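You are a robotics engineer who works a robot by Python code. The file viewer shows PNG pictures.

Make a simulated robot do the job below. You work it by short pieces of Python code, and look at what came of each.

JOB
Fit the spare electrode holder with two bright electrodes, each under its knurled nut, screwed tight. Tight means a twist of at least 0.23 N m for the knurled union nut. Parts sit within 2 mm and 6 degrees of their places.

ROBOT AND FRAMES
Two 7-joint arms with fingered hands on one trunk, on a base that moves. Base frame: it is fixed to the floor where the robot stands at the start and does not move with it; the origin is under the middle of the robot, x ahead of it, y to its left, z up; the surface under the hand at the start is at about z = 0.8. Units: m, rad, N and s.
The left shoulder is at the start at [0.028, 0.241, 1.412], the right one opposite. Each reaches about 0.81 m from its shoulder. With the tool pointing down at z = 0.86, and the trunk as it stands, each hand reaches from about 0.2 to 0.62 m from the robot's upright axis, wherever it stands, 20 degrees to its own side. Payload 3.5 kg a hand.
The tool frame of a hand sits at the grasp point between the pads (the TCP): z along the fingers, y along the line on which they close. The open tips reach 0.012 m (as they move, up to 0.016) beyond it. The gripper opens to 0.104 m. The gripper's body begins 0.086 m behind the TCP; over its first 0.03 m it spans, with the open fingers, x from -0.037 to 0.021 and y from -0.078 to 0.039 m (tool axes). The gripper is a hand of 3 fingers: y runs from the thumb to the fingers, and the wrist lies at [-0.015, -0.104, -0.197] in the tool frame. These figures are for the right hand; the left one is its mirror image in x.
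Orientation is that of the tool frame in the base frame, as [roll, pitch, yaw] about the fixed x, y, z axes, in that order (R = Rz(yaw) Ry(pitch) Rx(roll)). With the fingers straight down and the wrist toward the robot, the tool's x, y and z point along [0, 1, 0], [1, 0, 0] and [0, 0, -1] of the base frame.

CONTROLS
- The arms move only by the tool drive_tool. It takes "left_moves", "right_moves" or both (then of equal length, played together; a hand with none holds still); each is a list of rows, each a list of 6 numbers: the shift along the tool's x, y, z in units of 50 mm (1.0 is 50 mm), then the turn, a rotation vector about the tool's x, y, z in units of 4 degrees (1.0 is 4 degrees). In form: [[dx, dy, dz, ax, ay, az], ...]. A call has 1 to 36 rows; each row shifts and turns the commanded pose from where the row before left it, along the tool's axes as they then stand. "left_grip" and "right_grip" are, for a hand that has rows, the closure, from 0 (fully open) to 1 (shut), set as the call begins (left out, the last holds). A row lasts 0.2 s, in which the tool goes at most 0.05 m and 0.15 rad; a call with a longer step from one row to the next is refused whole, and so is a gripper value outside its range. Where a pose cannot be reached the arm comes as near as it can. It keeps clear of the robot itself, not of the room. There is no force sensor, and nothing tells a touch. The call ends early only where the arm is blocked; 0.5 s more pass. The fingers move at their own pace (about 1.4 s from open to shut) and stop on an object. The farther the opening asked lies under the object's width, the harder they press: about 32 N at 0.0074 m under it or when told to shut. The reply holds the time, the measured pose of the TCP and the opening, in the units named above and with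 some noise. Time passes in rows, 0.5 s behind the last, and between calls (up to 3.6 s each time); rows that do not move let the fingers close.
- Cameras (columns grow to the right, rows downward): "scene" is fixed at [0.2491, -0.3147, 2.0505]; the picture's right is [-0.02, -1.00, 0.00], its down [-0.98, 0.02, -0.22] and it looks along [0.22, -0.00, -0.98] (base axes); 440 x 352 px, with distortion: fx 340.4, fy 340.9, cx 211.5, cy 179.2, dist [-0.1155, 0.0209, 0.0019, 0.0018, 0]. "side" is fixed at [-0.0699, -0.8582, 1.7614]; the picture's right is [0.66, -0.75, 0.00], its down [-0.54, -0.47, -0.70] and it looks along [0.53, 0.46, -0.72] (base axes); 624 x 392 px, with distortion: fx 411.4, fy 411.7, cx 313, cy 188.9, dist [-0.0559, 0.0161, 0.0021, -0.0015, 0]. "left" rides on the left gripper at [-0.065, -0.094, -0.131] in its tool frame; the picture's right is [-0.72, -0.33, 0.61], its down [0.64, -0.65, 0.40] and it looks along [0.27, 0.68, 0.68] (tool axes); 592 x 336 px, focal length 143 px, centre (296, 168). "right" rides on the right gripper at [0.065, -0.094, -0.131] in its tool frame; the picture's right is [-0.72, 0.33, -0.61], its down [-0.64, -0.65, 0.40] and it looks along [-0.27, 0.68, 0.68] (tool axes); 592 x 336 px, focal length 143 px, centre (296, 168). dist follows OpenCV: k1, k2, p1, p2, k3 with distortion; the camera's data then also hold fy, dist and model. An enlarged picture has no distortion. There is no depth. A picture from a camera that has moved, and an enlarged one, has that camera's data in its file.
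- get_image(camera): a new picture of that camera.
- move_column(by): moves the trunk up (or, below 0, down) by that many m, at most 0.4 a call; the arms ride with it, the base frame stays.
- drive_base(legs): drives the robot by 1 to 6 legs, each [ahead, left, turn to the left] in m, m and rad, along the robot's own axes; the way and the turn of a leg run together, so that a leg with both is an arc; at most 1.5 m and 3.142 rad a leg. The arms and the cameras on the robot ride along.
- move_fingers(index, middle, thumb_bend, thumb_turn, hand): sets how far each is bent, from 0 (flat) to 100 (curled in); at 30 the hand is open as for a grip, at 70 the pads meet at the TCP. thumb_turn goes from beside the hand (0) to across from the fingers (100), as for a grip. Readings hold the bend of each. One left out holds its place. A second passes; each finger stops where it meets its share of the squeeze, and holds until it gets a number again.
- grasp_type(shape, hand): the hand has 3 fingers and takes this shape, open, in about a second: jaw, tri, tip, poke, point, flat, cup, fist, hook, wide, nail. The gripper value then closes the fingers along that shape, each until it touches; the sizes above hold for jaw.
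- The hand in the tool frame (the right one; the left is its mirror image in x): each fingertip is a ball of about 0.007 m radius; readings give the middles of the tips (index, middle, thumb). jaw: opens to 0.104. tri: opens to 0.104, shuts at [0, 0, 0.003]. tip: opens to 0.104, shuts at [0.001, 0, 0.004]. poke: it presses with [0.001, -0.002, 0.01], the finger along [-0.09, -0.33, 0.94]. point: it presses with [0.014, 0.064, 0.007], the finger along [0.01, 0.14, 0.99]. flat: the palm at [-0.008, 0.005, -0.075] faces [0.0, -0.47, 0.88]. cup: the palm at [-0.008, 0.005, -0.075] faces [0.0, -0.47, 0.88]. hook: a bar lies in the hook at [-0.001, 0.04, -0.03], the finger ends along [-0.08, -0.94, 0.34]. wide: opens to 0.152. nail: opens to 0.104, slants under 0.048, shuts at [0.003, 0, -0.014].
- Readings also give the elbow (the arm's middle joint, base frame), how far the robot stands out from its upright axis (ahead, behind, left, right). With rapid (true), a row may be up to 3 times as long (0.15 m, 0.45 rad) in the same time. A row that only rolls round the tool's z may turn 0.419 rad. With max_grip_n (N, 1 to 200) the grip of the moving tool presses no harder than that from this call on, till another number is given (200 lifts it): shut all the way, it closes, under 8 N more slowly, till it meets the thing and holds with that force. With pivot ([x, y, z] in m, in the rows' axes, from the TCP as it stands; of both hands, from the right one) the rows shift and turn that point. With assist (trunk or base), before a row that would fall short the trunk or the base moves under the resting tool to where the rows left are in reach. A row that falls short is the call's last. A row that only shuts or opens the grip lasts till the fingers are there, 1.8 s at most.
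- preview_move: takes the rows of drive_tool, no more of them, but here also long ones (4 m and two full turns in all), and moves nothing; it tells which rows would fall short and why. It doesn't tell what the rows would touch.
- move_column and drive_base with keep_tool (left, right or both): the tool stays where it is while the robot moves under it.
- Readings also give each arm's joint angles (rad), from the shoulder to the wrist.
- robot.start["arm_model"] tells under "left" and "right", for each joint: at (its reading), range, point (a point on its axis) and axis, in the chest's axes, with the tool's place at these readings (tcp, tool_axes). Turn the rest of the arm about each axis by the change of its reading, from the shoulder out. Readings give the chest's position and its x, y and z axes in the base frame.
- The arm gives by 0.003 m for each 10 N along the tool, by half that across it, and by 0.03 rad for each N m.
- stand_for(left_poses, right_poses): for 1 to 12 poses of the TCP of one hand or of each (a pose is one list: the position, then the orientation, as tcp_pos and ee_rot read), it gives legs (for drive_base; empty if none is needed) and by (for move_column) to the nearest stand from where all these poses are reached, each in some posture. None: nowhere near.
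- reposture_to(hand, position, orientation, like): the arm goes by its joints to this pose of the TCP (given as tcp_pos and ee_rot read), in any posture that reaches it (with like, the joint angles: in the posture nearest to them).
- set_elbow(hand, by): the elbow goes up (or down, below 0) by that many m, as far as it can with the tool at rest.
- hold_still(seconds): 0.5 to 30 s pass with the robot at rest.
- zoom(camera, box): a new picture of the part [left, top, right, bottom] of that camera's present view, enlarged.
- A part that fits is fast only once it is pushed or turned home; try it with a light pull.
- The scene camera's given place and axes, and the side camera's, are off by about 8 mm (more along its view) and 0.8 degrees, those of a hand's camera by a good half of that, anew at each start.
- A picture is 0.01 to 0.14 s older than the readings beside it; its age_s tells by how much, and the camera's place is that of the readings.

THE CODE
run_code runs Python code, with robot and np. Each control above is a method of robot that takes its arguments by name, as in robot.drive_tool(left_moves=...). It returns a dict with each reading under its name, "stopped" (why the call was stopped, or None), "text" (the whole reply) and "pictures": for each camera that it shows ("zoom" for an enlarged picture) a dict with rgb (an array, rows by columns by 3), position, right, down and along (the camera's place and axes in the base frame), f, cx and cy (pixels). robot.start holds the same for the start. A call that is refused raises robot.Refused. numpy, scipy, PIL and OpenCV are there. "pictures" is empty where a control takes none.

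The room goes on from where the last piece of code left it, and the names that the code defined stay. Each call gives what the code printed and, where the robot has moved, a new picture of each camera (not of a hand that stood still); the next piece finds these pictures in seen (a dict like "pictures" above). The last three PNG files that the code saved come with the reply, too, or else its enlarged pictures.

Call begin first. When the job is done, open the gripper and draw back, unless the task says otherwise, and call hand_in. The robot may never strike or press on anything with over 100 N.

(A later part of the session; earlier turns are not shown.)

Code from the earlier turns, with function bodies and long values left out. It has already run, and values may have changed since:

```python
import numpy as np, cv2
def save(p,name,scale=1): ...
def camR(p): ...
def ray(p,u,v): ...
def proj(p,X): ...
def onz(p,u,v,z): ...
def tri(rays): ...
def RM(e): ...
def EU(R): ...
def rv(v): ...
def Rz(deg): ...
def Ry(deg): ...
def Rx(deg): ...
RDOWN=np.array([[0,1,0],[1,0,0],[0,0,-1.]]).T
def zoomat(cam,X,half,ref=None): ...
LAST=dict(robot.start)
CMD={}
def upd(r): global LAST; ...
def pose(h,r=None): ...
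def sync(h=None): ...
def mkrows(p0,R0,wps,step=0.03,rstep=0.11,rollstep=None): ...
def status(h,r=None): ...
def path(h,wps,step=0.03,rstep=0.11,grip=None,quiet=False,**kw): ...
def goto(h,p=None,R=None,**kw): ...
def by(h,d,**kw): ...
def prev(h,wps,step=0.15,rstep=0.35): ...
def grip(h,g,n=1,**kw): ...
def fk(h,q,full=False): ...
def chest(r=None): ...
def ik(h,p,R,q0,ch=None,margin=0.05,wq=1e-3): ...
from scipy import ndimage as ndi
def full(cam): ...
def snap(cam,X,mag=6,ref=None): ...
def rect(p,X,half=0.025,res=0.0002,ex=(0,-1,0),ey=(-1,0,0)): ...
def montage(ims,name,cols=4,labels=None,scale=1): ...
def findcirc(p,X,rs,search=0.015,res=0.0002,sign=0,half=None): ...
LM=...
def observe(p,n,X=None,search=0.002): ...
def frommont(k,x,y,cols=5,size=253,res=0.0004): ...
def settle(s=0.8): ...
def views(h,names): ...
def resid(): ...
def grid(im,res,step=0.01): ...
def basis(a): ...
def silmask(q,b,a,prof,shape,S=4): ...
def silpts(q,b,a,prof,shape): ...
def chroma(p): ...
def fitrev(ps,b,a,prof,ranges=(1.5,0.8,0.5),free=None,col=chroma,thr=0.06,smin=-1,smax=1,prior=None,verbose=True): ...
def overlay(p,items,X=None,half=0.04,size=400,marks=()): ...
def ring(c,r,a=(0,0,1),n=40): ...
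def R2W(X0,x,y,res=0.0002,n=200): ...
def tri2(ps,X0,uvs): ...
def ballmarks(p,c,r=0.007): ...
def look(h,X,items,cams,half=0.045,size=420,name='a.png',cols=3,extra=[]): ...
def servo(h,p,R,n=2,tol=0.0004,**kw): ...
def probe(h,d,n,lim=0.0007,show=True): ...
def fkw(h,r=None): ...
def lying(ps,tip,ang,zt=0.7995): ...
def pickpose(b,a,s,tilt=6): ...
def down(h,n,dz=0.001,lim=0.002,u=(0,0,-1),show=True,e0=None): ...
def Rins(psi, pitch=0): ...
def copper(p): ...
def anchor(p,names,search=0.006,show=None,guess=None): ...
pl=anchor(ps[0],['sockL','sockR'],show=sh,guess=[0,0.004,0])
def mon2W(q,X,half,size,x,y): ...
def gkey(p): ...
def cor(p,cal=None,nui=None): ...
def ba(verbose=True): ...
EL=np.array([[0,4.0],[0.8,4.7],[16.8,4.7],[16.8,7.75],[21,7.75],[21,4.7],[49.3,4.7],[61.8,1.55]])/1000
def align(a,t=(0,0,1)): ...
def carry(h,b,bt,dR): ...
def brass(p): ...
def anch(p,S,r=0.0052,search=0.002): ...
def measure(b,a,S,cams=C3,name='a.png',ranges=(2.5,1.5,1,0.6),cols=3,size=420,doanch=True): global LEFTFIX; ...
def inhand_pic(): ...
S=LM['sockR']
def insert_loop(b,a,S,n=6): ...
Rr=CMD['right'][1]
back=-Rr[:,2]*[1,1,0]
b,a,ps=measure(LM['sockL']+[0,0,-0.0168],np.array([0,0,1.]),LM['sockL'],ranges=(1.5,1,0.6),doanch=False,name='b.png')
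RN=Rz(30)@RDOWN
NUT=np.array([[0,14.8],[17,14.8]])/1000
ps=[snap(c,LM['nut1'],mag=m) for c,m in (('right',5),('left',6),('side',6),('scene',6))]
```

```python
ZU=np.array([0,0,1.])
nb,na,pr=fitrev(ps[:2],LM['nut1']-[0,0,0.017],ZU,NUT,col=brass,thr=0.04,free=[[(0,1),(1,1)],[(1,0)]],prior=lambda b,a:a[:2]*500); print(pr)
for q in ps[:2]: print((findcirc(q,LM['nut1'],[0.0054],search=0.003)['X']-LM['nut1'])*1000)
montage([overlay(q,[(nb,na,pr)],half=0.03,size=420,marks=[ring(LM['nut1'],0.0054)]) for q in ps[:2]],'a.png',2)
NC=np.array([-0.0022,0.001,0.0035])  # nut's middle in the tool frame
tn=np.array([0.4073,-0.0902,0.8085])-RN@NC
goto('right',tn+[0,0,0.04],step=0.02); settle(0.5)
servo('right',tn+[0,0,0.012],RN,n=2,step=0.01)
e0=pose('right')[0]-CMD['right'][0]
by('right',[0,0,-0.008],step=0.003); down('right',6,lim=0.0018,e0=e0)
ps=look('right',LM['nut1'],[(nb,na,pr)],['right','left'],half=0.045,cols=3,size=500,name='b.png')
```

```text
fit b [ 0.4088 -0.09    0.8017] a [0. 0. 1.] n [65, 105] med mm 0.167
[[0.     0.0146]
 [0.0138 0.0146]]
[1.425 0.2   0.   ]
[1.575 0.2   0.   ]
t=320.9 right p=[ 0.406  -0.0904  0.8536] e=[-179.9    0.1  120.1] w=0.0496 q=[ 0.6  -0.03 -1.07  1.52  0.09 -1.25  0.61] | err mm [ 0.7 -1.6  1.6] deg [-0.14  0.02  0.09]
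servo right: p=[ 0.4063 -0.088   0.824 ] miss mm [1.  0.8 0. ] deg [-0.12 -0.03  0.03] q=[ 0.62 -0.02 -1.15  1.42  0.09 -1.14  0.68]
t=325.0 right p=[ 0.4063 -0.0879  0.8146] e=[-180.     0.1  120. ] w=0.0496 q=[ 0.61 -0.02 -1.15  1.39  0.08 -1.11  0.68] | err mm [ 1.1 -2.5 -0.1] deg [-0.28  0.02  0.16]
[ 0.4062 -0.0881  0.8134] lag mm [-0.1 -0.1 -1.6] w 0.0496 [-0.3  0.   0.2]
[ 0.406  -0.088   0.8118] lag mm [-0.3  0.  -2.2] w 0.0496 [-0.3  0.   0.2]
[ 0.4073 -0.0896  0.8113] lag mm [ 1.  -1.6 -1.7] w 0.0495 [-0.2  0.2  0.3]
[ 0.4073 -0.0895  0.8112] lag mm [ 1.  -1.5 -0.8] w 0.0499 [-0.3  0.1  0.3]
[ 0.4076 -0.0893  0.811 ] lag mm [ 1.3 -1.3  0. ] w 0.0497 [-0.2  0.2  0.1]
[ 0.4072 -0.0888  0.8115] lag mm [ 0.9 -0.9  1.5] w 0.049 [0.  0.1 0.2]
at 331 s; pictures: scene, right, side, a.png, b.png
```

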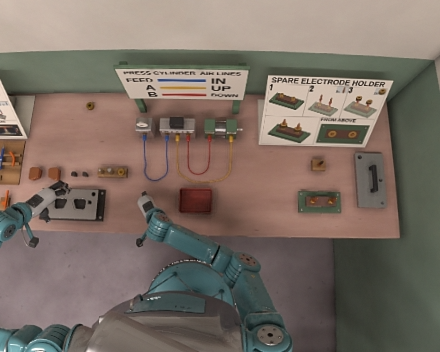

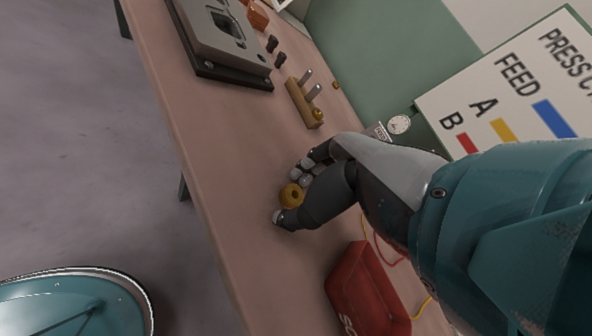

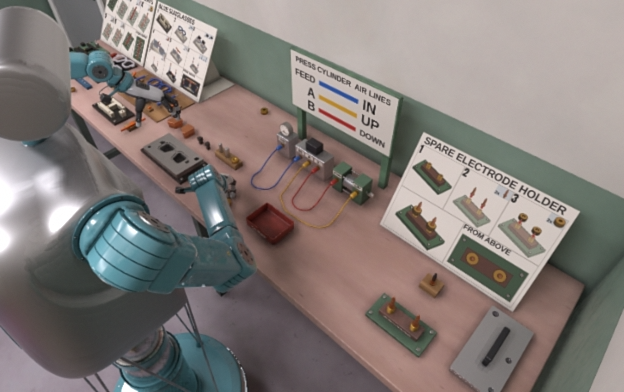

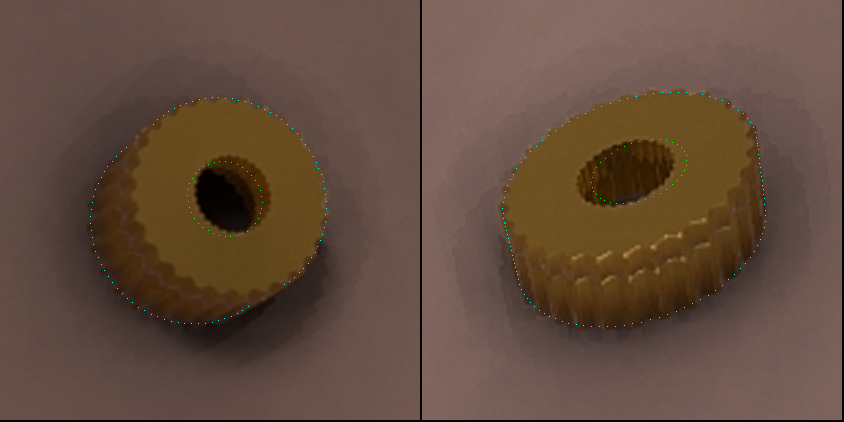

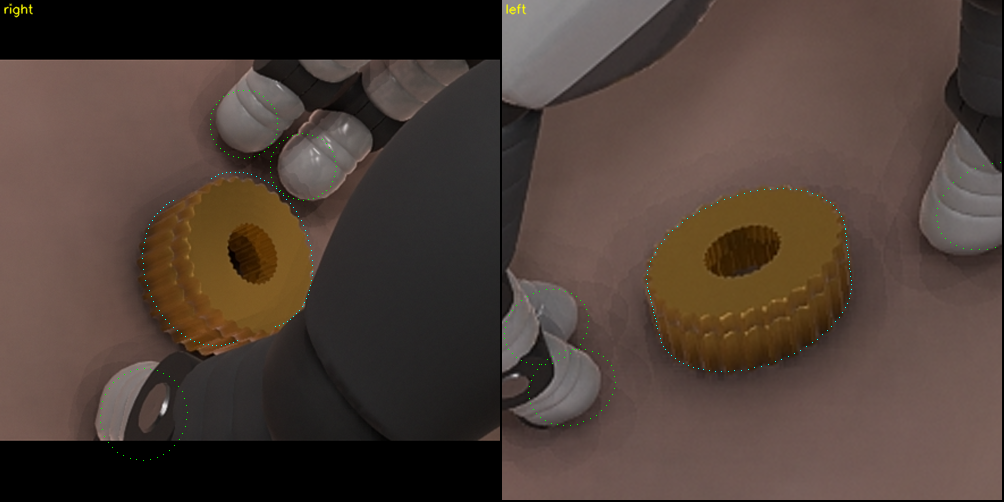

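```python
by('right',[0.001,0,0.0038]); settle(0.5)
grip('right',1.0,n=6,max_grip_n=15); settle(0.8); status('right')
by('right',[0,0,0.03],step=0.006); settle(0.8); status('right'); print(LAST['right_fingertips'])
NUT=np.array([[0,14.7],[15.5,14.7]])/1000
def nutpose(ps,top,ax,fixup=None):
    b,a,_=fitrev(ps,np.array(top)-ax*NUT[1,0],ax,NUT,col=brass,thr=0.05,ranges=(3,2,1.2,0.7),verbose=False,prior=fixup)
    return b+a*NUT[1,0],a
p,R=pose('right'); top=p+R@np.array([-0.002,0.001,-0.0045])
ps=[snap(c,top,mag=m) for c,m in (('right',5),('left',6))]
top,ax=nutpose(ps,top,ZU); print(R.T@(top-p),R.T@ax)
montage([overlay(q,[(top-ax*NUT[1,0],ax,NUT)],half=0.035,size=500,marks=[ring(top,0.0054,ax)]) for q in ps],'a.png',2)
```

```text
t=332.0 right p=[ 0.406  -0.0874  0.812 ] e=[-180.    0.  120.] w=0.0501 q=[ 0.61 -0.03 -1.15  1.38  0.08 -1.11  0.68] | err mm [-0.2 -2.  -0.5] deg [-0.18  0.08  0.16]
t=335.2 right p=[ 0.4061 -0.0871  0.8123] e=[-180.    0.  120.] w=0.0214 q=[ 0.61 -0.03 -1.15  1.38  0.08 -1.11  0.68] | err mm [-0.1 -1.7 -0.2] deg [-0.18  0.08  0.16]
  tips [[0.0062, 0.0154, 0.0039], [-0.0111, 0.0167, 0.0041], [0.0001, -0.0182, 0.0018]] bend [63.0, 62.0, 61.0, 100.0]
t=336.0 right p=[ 0.4061 -0.0871  0.8123] e=[-180.    0.  120.] w=0.0214 q=[ 0.61 -0.03 -1.15  1.38  0.08 -1.11  0.68] | err mm [-0.1 -1.7 -0.2] deg [-0.18  0.08  0.16]
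t=337.6 right p=[ 0.4076 -0.0873  0.8426] e=[-180.    0.  120.] w=0.0215 q=[ 0.63 -0.02 -1.13  1.47  0.11 -1.2   0.66] | err mm [ 1.4 -1.9  0.1] deg [-0.18  0.08  0.16]
t=338.4 right p=[ 0.4075 -0.0872  0.8426] e=[-180.    0.  120.] w=0.0215 q=[ 0.63 -0.02 -1.13  1.47  0.11 -1.2   0.66] | err mm [ 1.3 -1.8  0.1] deg [-0.18  0.08  0.16]
[[0.0062, 0.0154, 0.0039], [-0.0104, 0.0174, 0.0033], [0.0001, -0.0182, 0.0018]]
[-0.0062  0.001  -0.0025] [-0.0377 -0.106  -0.9936]
at 338 s; pictures: scene, right, side, a.png
```

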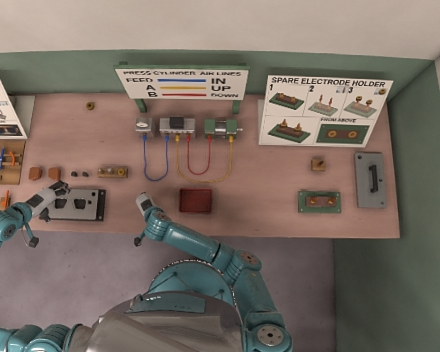

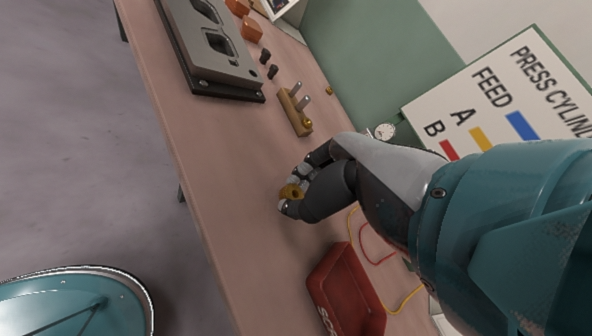

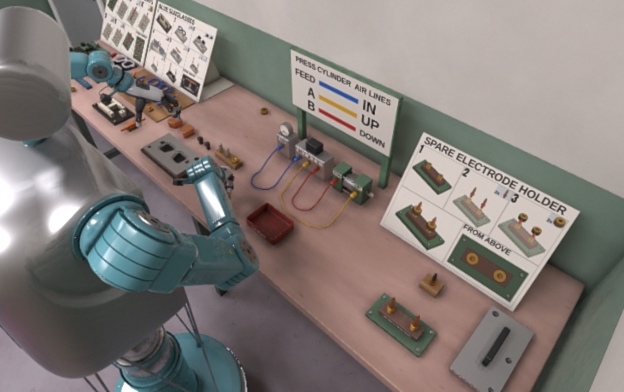

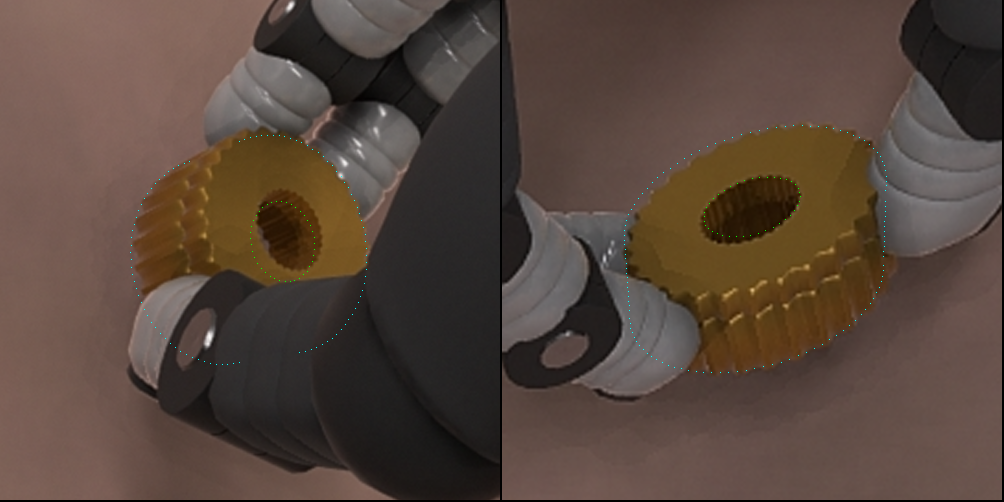

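```python
path('right',[([0.41,-0.10,0.90],RN),([0.43,-0.33,0.95],RN)],step=0.02)
r=upd(robot.drive_base(legs=[[0.02,-0.2,0]])); settle(1.0); sync(); print(LAST['robot x, y, heading'],LAST['stands out']); status('right')
S=LM['sockL']; RN=Rz(30)@RDOWN
HC=np.array([-0.003,0.001,-0.004])   # centre of the nut's top face in the tool frame
goto('right',S+[0,0,0.045+0.0155+0.015]-RN@HC,RN,step=0.02)
path('left',[([0.42,-0.25,0.95],Rz(-50)@RDOWN),([0.45,-0.40,0.87],Rz(-55)@RDOWN)]); settle(1.0); status('right'); print(LAST['right_elbow'],LAST['stands out'])
p,R=pose('right'); top=p+R@HC
ps=[snap(c,top-[0,0,0.02],mag=m) for c,m in (('right',4),('left',4),('side',6),('scene',6))]
montage([overlay(q,[(top-ZU*NUT[1,0],ZU,NUT),(S-[0,0,0.0168],ZU,EL)],X=top-[0,0,0.025],half=0.06,size=500,marks=[ring(top,0.0054)]) for q in ps],'a.png',2)
```

```text
t=341.9 right p=[ 0.4339 -0.3328  0.9502] e=[-179.9    0.   120.1] w=0.0221 q=[ 0.63  0.66 -0.75  2.07  0.64 -1.33  0.41] | err mm [ 3.9 -2.8  0.2] deg [-0.07  0.13  0.15]
[0.0007, -0.396, 0.0] [0.512, 0.24, 0.604, 0.484]
t=345.0 right p=[ 0.4529 -0.5332  0.9505] e=[-179.9   -0.1  119.9] w=0.0214 q=[ 0.63  0.66 -0.75  2.07  0.64 -1.33  0.41] | err mm [0. 0. 0.] deg [0. 0. 0.]
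t=347.1 right p=[ 0.4228 -0.6796  0.9201] e=[-179.7   -0.1  120. ] w=0.0214 q=[ 0.33  1.12 -0.55  2.06  0.95 -0.91  0.19] | err mm [-1.6  1.2 -1.2] deg [-0.08  0.26 -0.02]
t=350.3 left p=[ 0.4502 -0.4006  0.8703] e=[-179.9   -0.    35.2] w=0.099 q=[ 1.4   0.38 -1.94  1.64  0.83 -0.59  0.73] | err mm [ 0.2 -0.6  0.3] deg [0.12 0.09 0.24]
t=351.3 right p=[ 0.4228 -0.6795  0.9201] e=[-179.7   -0.1  120. ] w=0.0214 q=[ 0.33  1.12 -0.56  2.06  0.94 -0.91  0.19] | err mm [-1.6  1.3 -1.2] deg [-0.08  0.26 -0.02]
[0.1093, -0.9031, 1.1396] [0.511, 0.24, 0.397, 0.582]
at 351 s; pictures: scene, right, left, side, a.png
```

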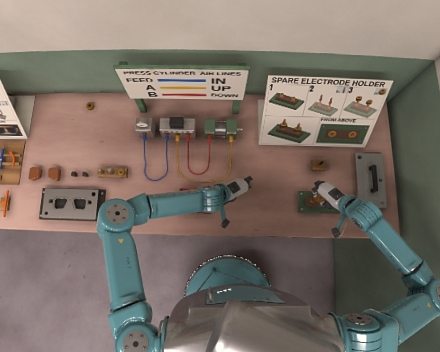

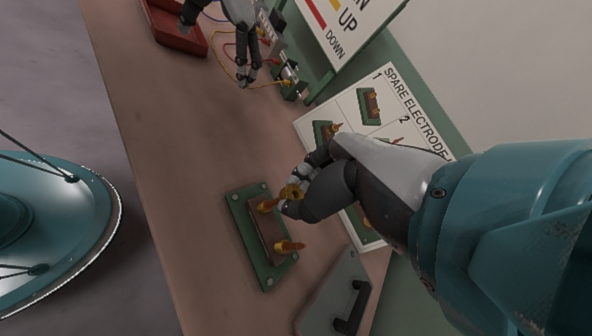

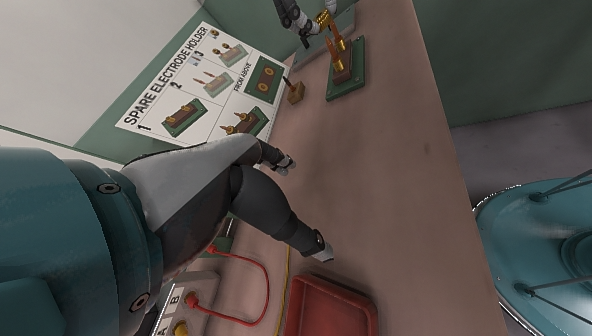

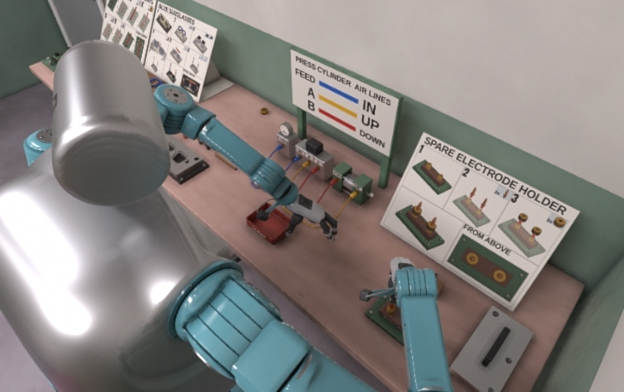

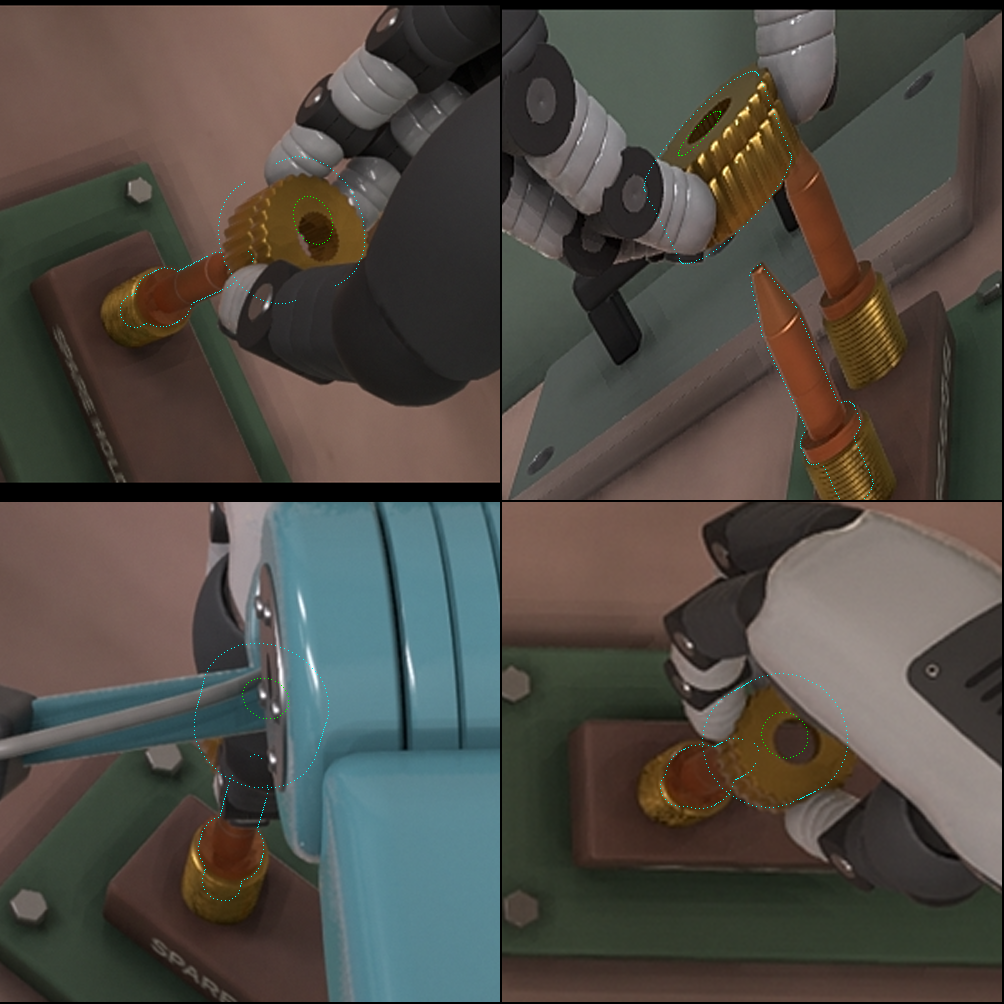

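```python
r=upd(robot.set_elbow(hand='right',by=-0.07)); settle(0.5); print(LAST['right_elbow'],LAST['stands out']); status('right')
p,R=pose('right'); top=p+R@(HC+[-0.002,-0.002,0])
ps=[snap(c,top-[0,0,0.012],mag=m) for c,m in (('right',4),('left',5),('scene',6))]
def brass2(p):
    f=np.asarray(p['rgb']).astype(float); f=ndi.gaussian_filter(f,(0.6,0.6,0)); return (np.minimum(f[...,1],f[...,0])-f[...,2])/(f.sum(-1)+15)
brass=brass2
top,ax=nutpose(ps,top,ZU); print('top-S',(top-S)*1000,'tilt',np.degrees(ax[:2]),'in hand',R.T@(top-p),R.T@ax)
montage([overlay(q,[(top-ax*NUT[1,0],ax,NUT),(S-[0,0,0.0168],ZU,EL)],X=top-[0,0,0.012],half=0.033,size=600,marks=[ring(top,0.0054,ax),ring(top,0.0147,ax)]) for q in ps],'a.png',2)
```

```text
[0.0865, -0.8542, 1.065] [0.511, 0.24, 0.397, 0.538]
t=352.8 right p=[ 0.423  -0.6794  0.9201] e=[-179.7   -0.1  120. ] w=0.0214 q=[ 0.14  0.84 -0.18  2.06  0.89 -1.17 -0.04] | err mm [-1.4  1.4 -1.2] deg [-0.08  0.26 -0.02]
top-S [-1.6131 -2.8642 73.321 ] tilt [2.1508 1.6464] in hand [-0.0066 -0.0013 -0.0031] [ 0.0071  0.0423 -0.9991]
at 353 s; pictures: scene, side, a.png
```

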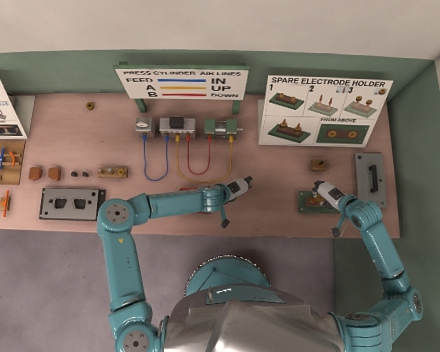

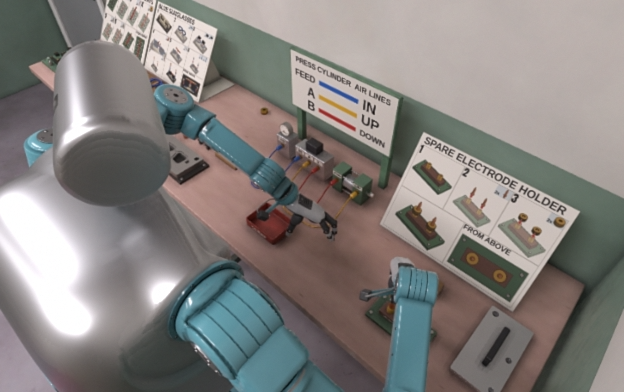

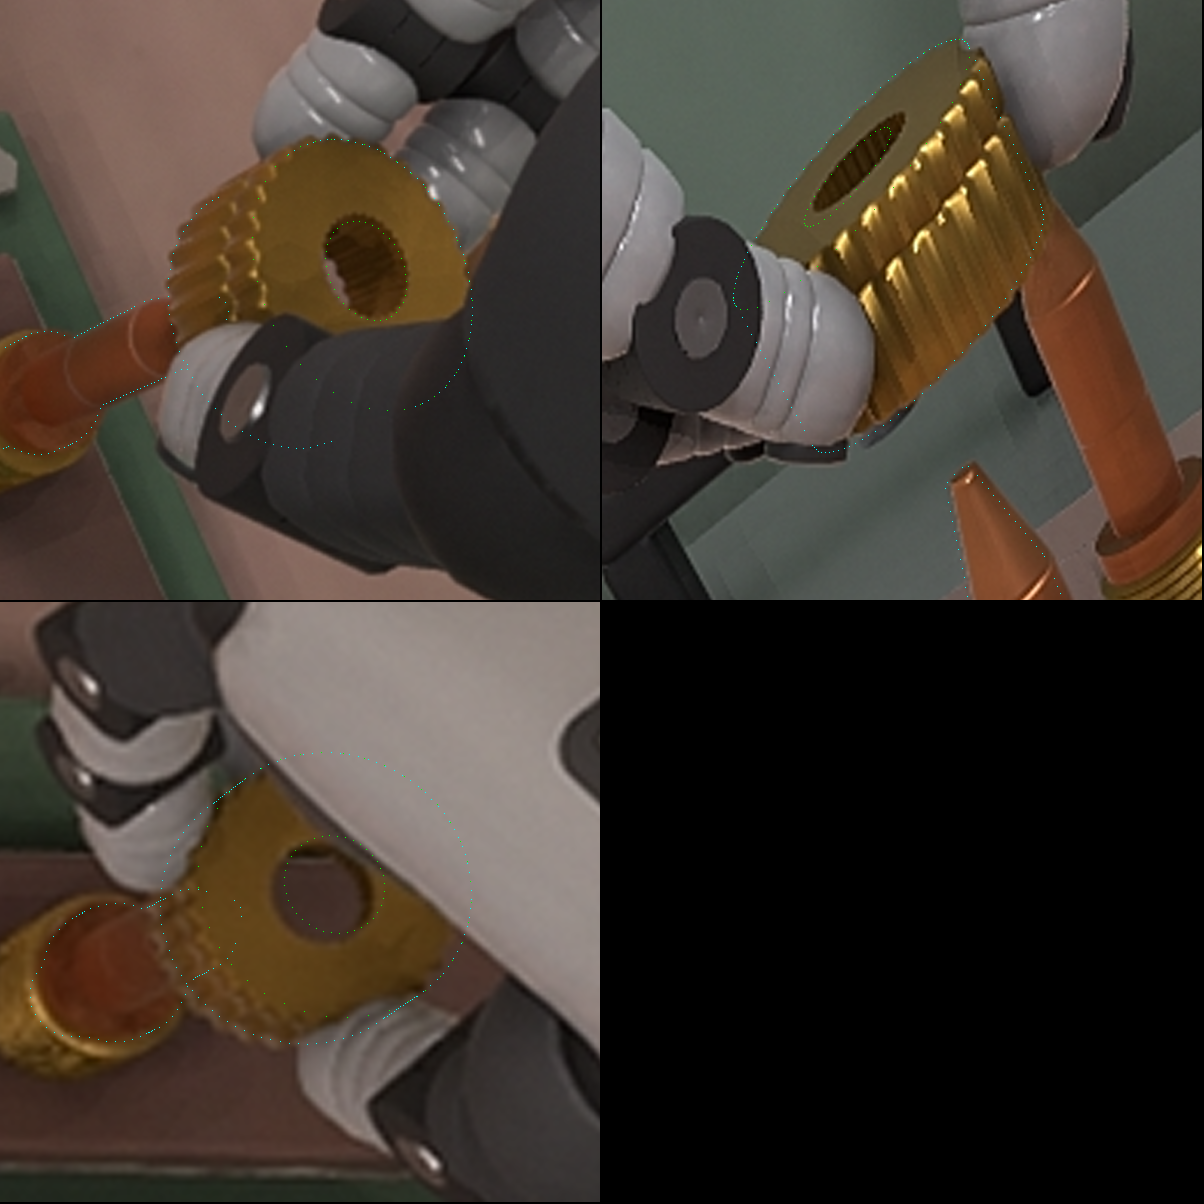

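```python
Xc=top-[0,0,0.012]
h,e=tri([ray(cor(q),*mon2W(q,Xc,0.033,600,*uv)) for q,uv in zip(ps,[(366,266),(257,162),(326,288)])]); print((h-S)*1000,e*1000)
dR=align(ax*[0.6,0.6,1]/np.linalg.norm(ax*[0.6,0.6,1]))
path('right',[carry('right',h,S+[0,0,0.066],dR),carry('right',h,S+[0,0,0.046],dR)],step=0.003,rstep=0.03); settle(0.8)
top=S+[0,0,0.046]
def nutlook(top,cams=(('right',4),('left',5),('scene',6)),name='a.png',half=0.033,size=420):
    ps=[snap(c,top-[0,0,0.005],mag=m) for c,m in cams]
    montage([overlay(q,[(top-ZU*NUT[1,0],ZU,NUT)],X=top-[0,0,0.005],half=half,size=size,marks=[ring(top,0.0054),ring(S+[0,0,0.045],0.0015)]) for q in ps],name,3); return ps
ps=nutlook(top)
```

```text
[-2.7062 -2.1249 74.0076] [0.5923 0.777  0.5375]
t=355.1 right p=[ 0.4264 -0.6795  0.8953] e=[178.2  -0.1 120. ] w=0.0214 q=[ 0.1   0.8  -0.2   2.    0.86 -1.08 -0.09] | err mm [-0.8 -0.9  1.9] deg [-0.06 -0.2   0.03]
at 356 s; pictures: scene, right, side, a.png
```

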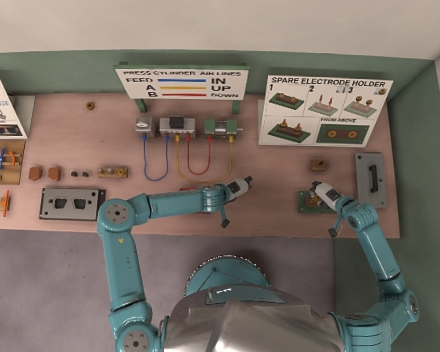

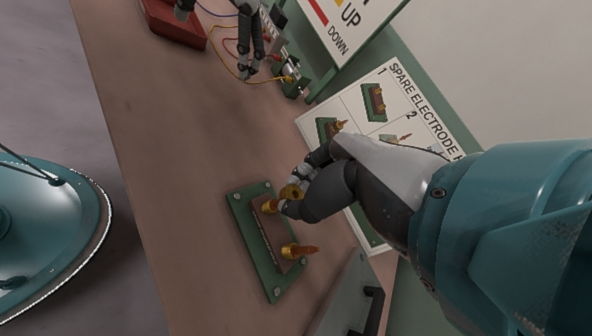

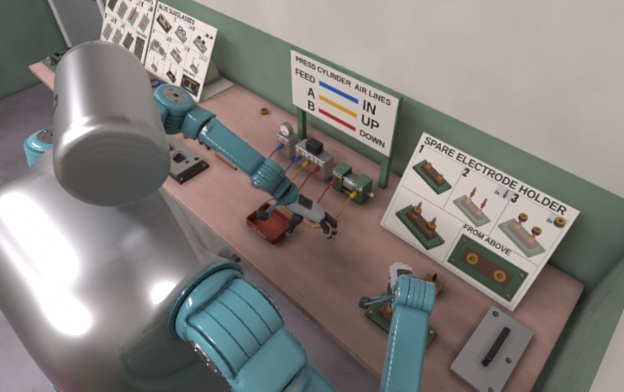

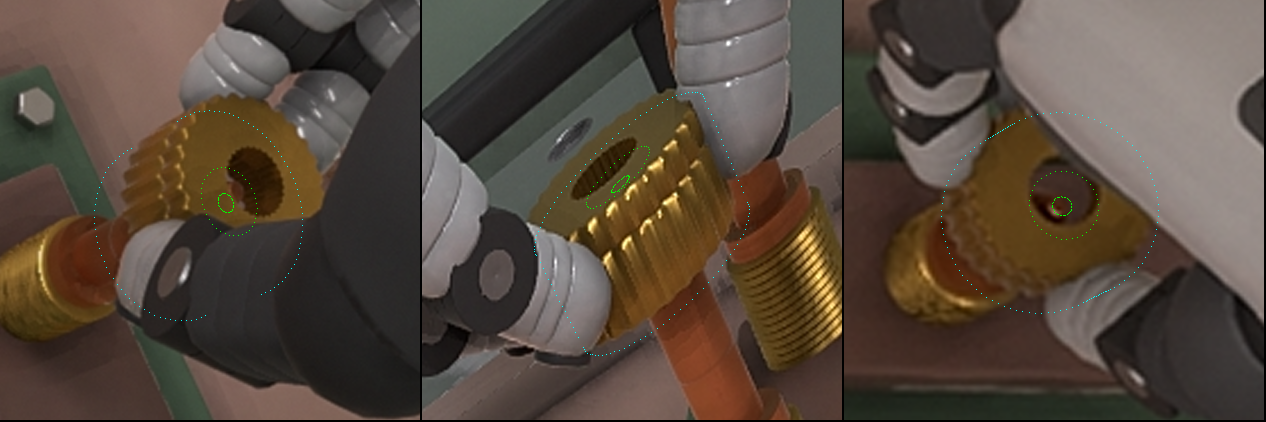

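```python
def hole(ps,uvs,top,half=0.033,size=420):
    Xc=top-[0,0,0.005]
    h,e=tri([ray(cor(q),*mon2W(q,Xc,half,size,*uv)) for q,uv in zip(ps,uvs)]); p,R=pose('right'); print('hole-S',((h-S)*1000).round(2),(e*1000).round(2),'in hand',R.T@(h-p)); return h
h=hole(ps,[(255,181),(182,168),(220,192)],top)
def holefit(ps,h,r=0.0053,n=2):
    for i in range(n):
        fs=[findcirc(q,h,[r],search=0.002,half=0.012,res=0.0001) for q in ps]
        h,e=tri([ray(cor(q),*f['uv']) for q,f in zip(ps,fs)])
    p,R=pose('right'); print('hole-S',((h-S)*1000).round(2),(e*1000).round(2),'in hand',R.T@(h-p)); montage([f['im'] for f in fs],'b.png',3); return h
h=holefit(ps,h)
```

```text
hole-S [ 1.68  0.88 49.36] [1.39 1.25 0.19] in hand [-0.0031  0.0006 -0.0038]
hole-S [ 1.82  0.85 49.58] [1.19 1.22 0.03] in hand [-0.0032  0.0007 -0.004 ]
at 356 s; pictures: b.png
```

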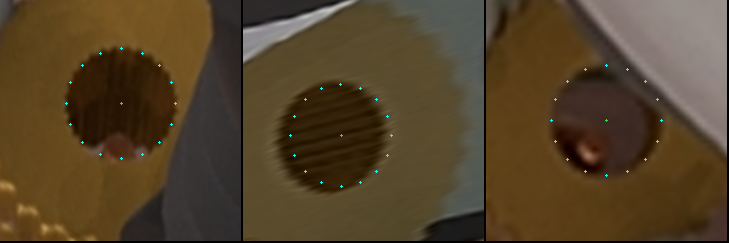

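```python
top=S+[0,0,0.049]
path('right',[carry('right',h,top,np.eye(3)),carry('right',h,S+[0,0,0.040],np.eye(3))],step=0.002); settle(0.8)
top=S+[0,0,0.040]; ps=nutlook(top); h=holefit(ps,top)
```

```text
t=357.6 right p=[ 0.4246 -0.6779  0.8828] e=[178.2  -0.1 120. ] w=0.0214 q=[ 0.08  0.8  -0.21  1.98  0.86 -1.04 -0.1 ] | err mm [-0.7  1.6 -1. ] deg [-0.06 -0.2   0.03]
hole-S [-0.19 -0.54 37.69] [0.32 0.22 0.34] in hand [-0.0057 -0.0009 -0.0046]
at 358 s; pictures: scene, right, side, a.png, b.png
```

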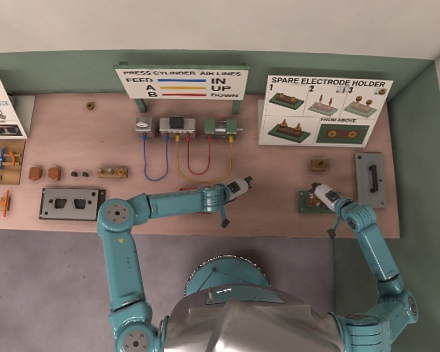

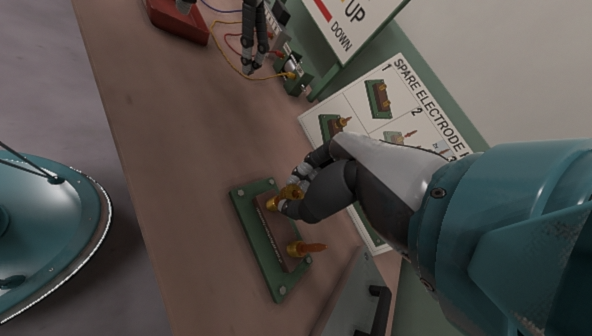

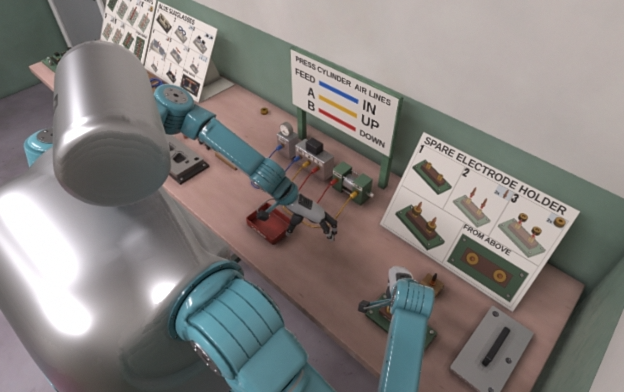

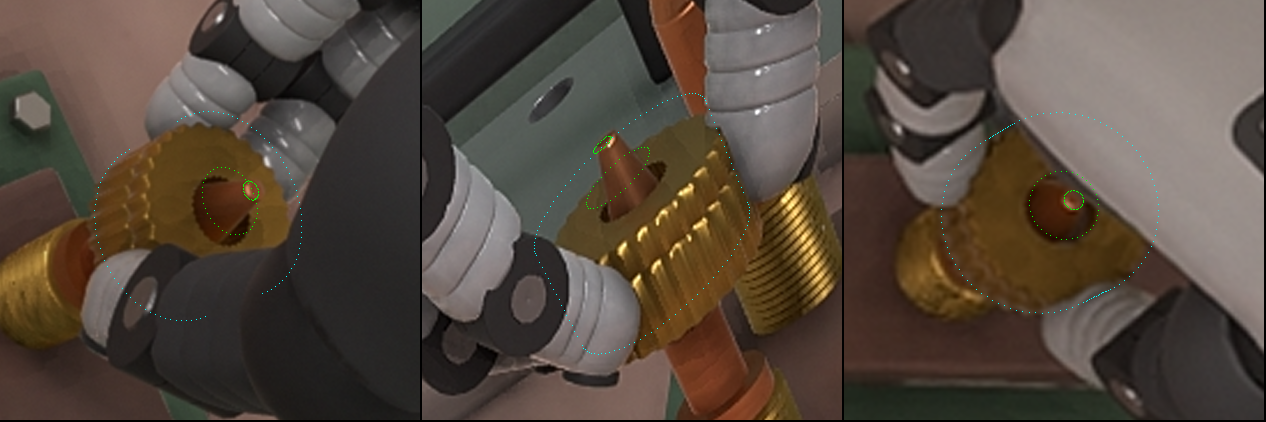

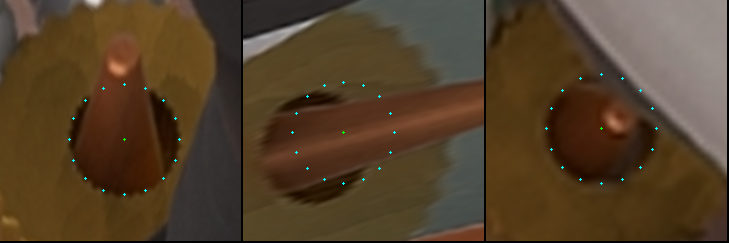

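```python
by('right',[0.0002,0.0004,-0.018],step=0.002); settle(0.8); status('right')
e0=pose('right')[0]-CMD['right'][0]
down('right',9,lim=0.0022,e0=e0)
top=S+[0,0,0.014]; ps=nutlook(top)
```

```text
t=360.7 right p=[ 0.4266 -0.6795  0.8659] e=[178.2  -0.1 120. ] w=0.0214 q=[ 0.07  0.78 -0.22  1.94  0.84 -1.   -0.13] | err mm [ 1.1 -0.4  0.1] deg [-0.06 -0.2   0.03]
t=361.5 right p=[ 0.4264 -0.6795  0.8659] e=[178.2  -0.1 120. ] w=0.0214 q=[ 0.07  0.78 -0.22  1.94  0.84 -1.   -0.13] | err mm [ 0.9 -0.4  0.1] deg [-0.06 -0.2   0.03]
[ 0.4259 -0.6789  0.8649] lag mm [-0.5  0.6  0. ] w 0.0214 [-0.1 -0.2  0. ]
[ 0.4245 -0.6803  0.8644] lag mm [-1.9 -0.8  0.5] w 0.0214 [-0.1 -0.2  0. ]
[ 0.4252 -0.6786  0.8627] lag mm [-1.2  0.9 -0.2] w 0.0214 [-0.1 -0.2  0. ]
[ 0.4252 -0.6785  0.8626] lag mm [-1.2  1.   0.7] w 0.0214 [-0.1 -0.2  0. ]
[ 0.4253 -0.6781  0.8618] lag mm [-1.1  1.4  0.9] w 0.0213 [-0.1 -0.1  0. ]
[ 0.4255 -0.678   0.8615] lag mm [-0.9  1.5  1.6] w 0.0213 [ 0.   0.  -0.1]
[ 0.4255 -0.6781  0.8613] lag mm [-0.9  1.4  2.4] w 0.0214 [-0.  -0.2 -0.1]
at 368 s; pictures: scene, right, side, a.png
```

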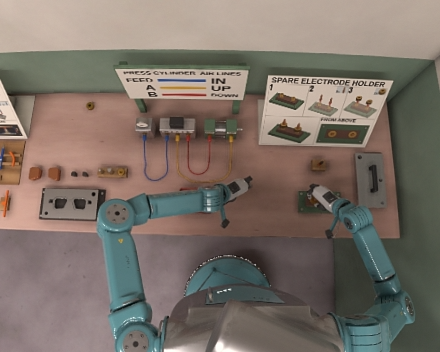

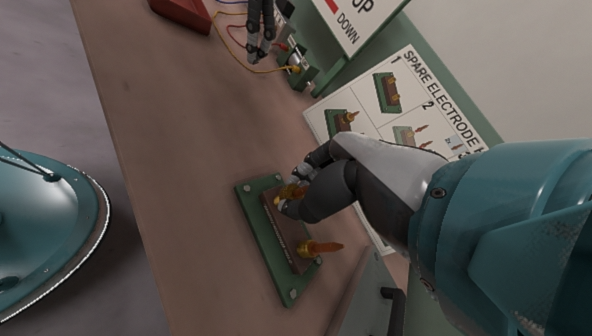

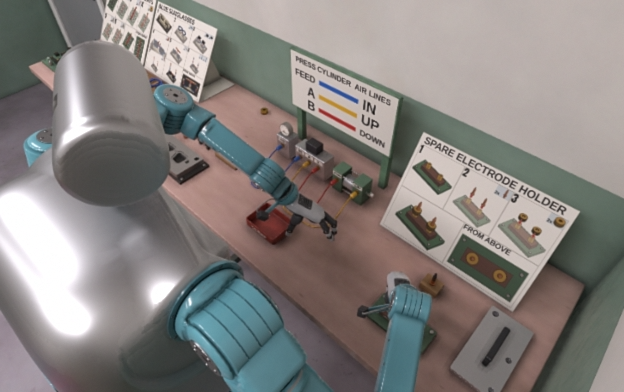

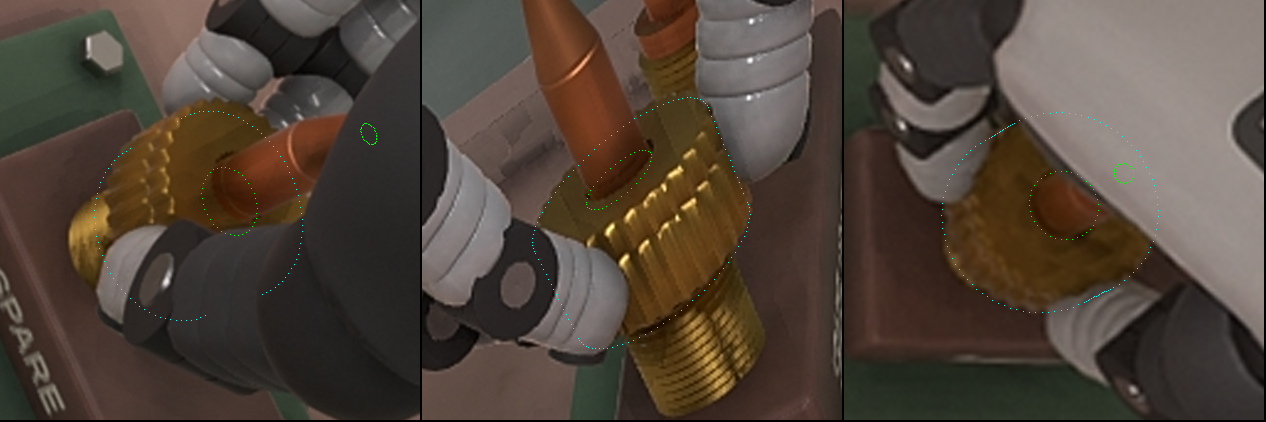

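```python
def turn(h,A,deg,dz=0.0,rstep=0.1,**kw):
    p0,R0=CMD[h]; n=int(np.ceil(abs(np.radians(deg))/rstep)); A=np.r_[A[:2],p0[2]]
    wps=[(A+Rz(deg*i/n)@(p0-A)+[0,0,dz*i/n],Rz(deg*i/n)@R0) for i in range(1,n+1)]
    return path(h,wps,step=0.05,rstep=rstep*1.01,**kw)
def yawof(h,cmd=False):
    R=CMD[h][1] if cmd else pose(h)[1]; return np.degrees(np.arctan2(R[1,1],R[0,1]))
AX=S[:2]-np.array([0.0,0.0003])
for k in range(2):
    turn('right',AX,-45,dz=-0.0002); settle(0.5); print(yawof('right'),LAST['right_elbow'],LAST['stands out'],LAST['right_fingertips'])
ps=nutlook(top)
```

```text
t=370.1 right p=[ 0.4279 -0.6785  0.8601] e=[178.4   0.   75.1] w=0.0212 q=[ 0.01  0.38 -0.16  2.06  0.02 -1.33  0.57] | err mm [-0.9  0.9  1.5] deg [-0.21  0.03  0.11]
-14.88359437365912 [0.057, -0.741, 0.9899] [0.51, 0.24, 0.398, 0.414] [[0.0061, 0.0135, 0.0031], [-0.0107, 0.0164, 0.0029], [0.0009, -0.0188, 0.0031]]
t=372.5 right p=[ 0.4313 -0.6808  0.8612] e=[178.4  -0.6  30.3] w=0.0212 q=[ 0.18  0.19 -0.29  1.91 -0.44 -1.75  1.21] | err mm [0.4 1.2 2.8] deg [ 0.19 -0.38  0.25]
-59.99124343815947 [0.1064, -0.6855, 0.98] [0.511, 0.24, 0.398, 0.349] [[0.0061, 0.0135, 0.0031], [-0.0107, 0.0164, 0.0029], [0.0009, -0.0188, 0.0031]]
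at 373 s; pictures: scene, right, side, a.png
```

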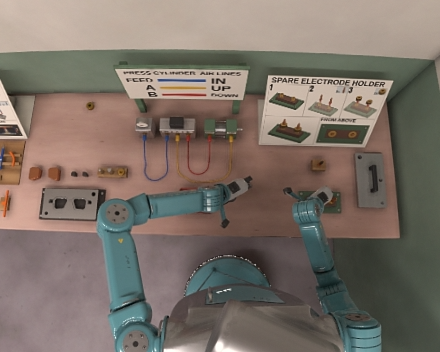

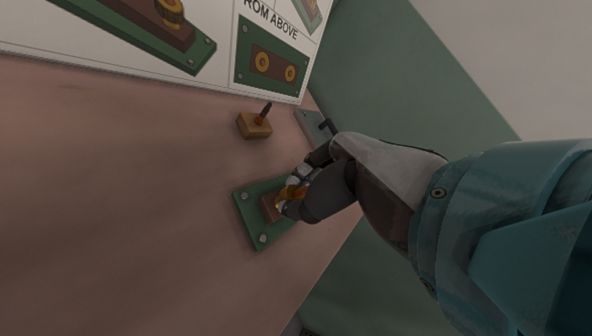

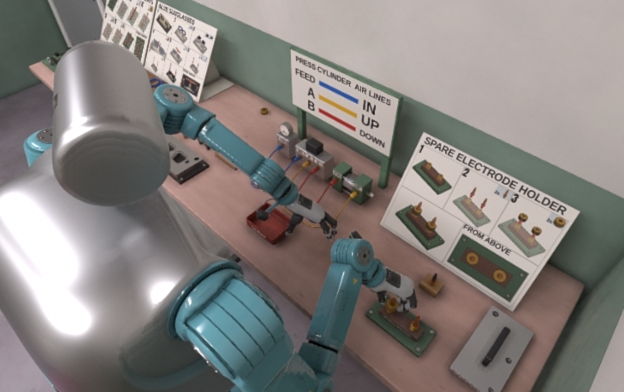

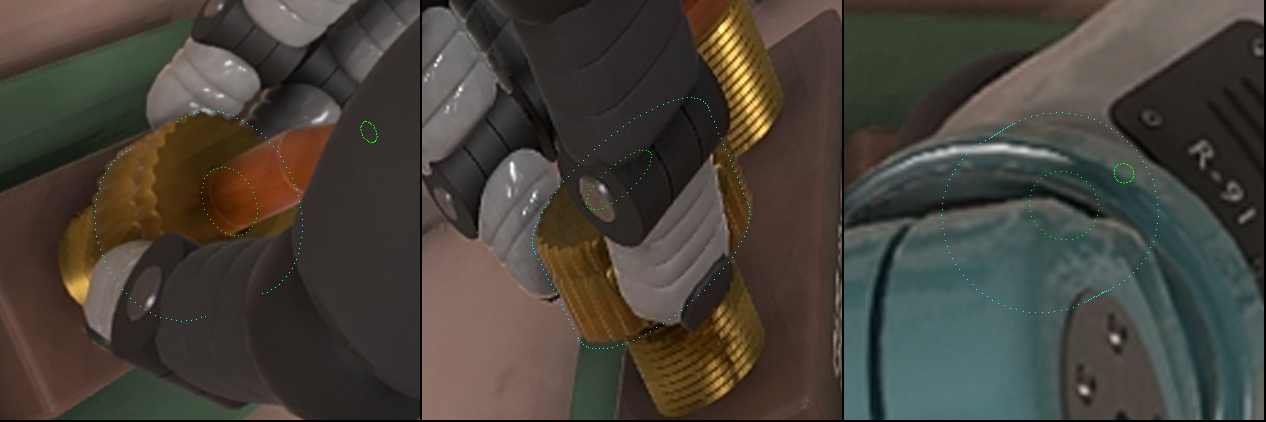

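```python
grip('right',0.56,n=3); settle(0.3)
NCc=np.array([-0.003,0.0,0.0])
OFF=np.array([0.0,-0.0005,0.0])
def screwpose(yaw,z): 
    R=Rz(yaw)@RDOWN; return np.r_[S[:2],z]+OFF-R@NCc,R
ZG=S[2]+0.0155-0.008+0.0035
path('right',[screwpose(y,ZG) for y in np.linspace(-60,15,6)],rstep=0.14); settle(0.8); print(LAST['right_elbow'],LAST['stands out'])
ps=nutlook(top,cams=(('right',4),('left',6),('scene',6)))
pl=ps[1]
def vrect(p,X,half=0.03,res=0.0001):
    d=np.array(X)-cor(p)['position']; d[2]=0; d/=np.linalg.norm(d); ex=np.cross(d,ZU)
    return rect(p,X,half,res,ex=ex,ey=-ZU)
montage([grid(vrect(pl,S+[0,0,0.01]),0.0001,0.005)],'b.png',1)
```

```text
t=374.7 right p=[ 0.4316 -0.6825  0.8584] e=[178.4  -0.5  30.2] w=0.0459 q=[ 0.18  0.19 -0.29  1.9  -0.45 -1.75  1.21] | err mm [ 0.7 -0.5 -0. ] deg [ 0.18 -0.25  0.19]
  tips [[0.0058, 0.0298, 0.0038], [-0.011, 0.0297, 0.0047], [0.0002, -0.0313, 0.0033]] bend [53.0, 53.0, 53.0, 100.0]
Traceback (most recent call last):
  File "code74", line 1, in <module>
    grip('right',0.56,n=3); settle(0.3)
                            ~~~~~~^^^^^
  File "code10", line 2, in settle
    def settle(s=0.8): return upd(robot.hold_still(seconds=s))
                                  ~~~~~~~~~~~~~~~~^^^^^^^^^^^
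Refused: 0.3 is not a number from 0.5 to 30
at 375 s; pictures: scene, right, side
```

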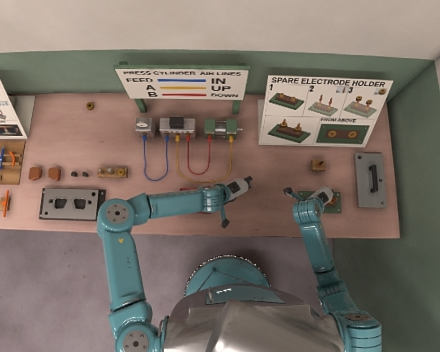

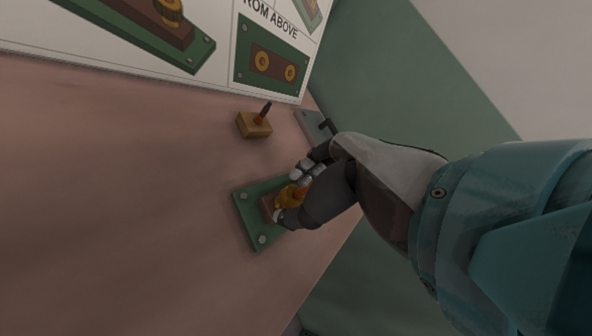

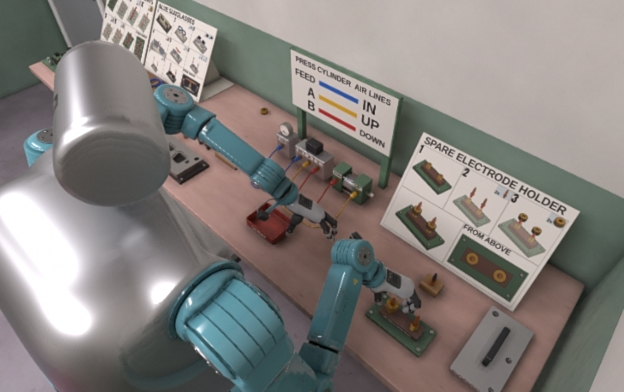

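```python
NCc=np.array([-0.003,0.0,0.0])
OFF=np.array([0.0,-0.0005,0.0])
def screwpose(yaw,z): 
    R=Rz(yaw)@RDOWN; return np.r_[S[:2],z]+OFF-R@NCc,R
ZG=S[2]+0.0155-0.008+0.0035
path('right',[screwpose(y,ZG) for y in np.linspace(-60,15,6)],rstep=0.14); settle(0.8); print(LAST['right_elbow'],LAST['stands out'])
ps=nutlook(top,cams=(('right',4),('left',6),('scene',6)))
pl=ps[1]
def vrect(p,X,half=0.03,res=0.0001):
    d=np.array(X)-cor(p)['position']; d[2]=0; d/=np.linalg.norm(d); ex=np.cross(d,ZU)
    return rect(p,X,half,res,ex=ex,ey=-ZU)
montage([grid(vrect(pl,S+[0,0,0.015],0.035),0.0001,0.005)],'b.png',1)
```

```text
t=377.4 right p=[ 0.4259 -0.6814  0.8627] e=[180.   0. 105.] w=0.0459 q=[ 0.08  0.78 -0.3   2.    0.57 -1.05  0.27] | err mm [-0.1 -0.9  1.9] deg [ 0.01 -0.03  0.02]
[0.0722, -0.84, 1.0522] [0.511, 0.24, 0.397, 0.523]
at 378 s; pictures: scene, right, side, a.png, b.png
```

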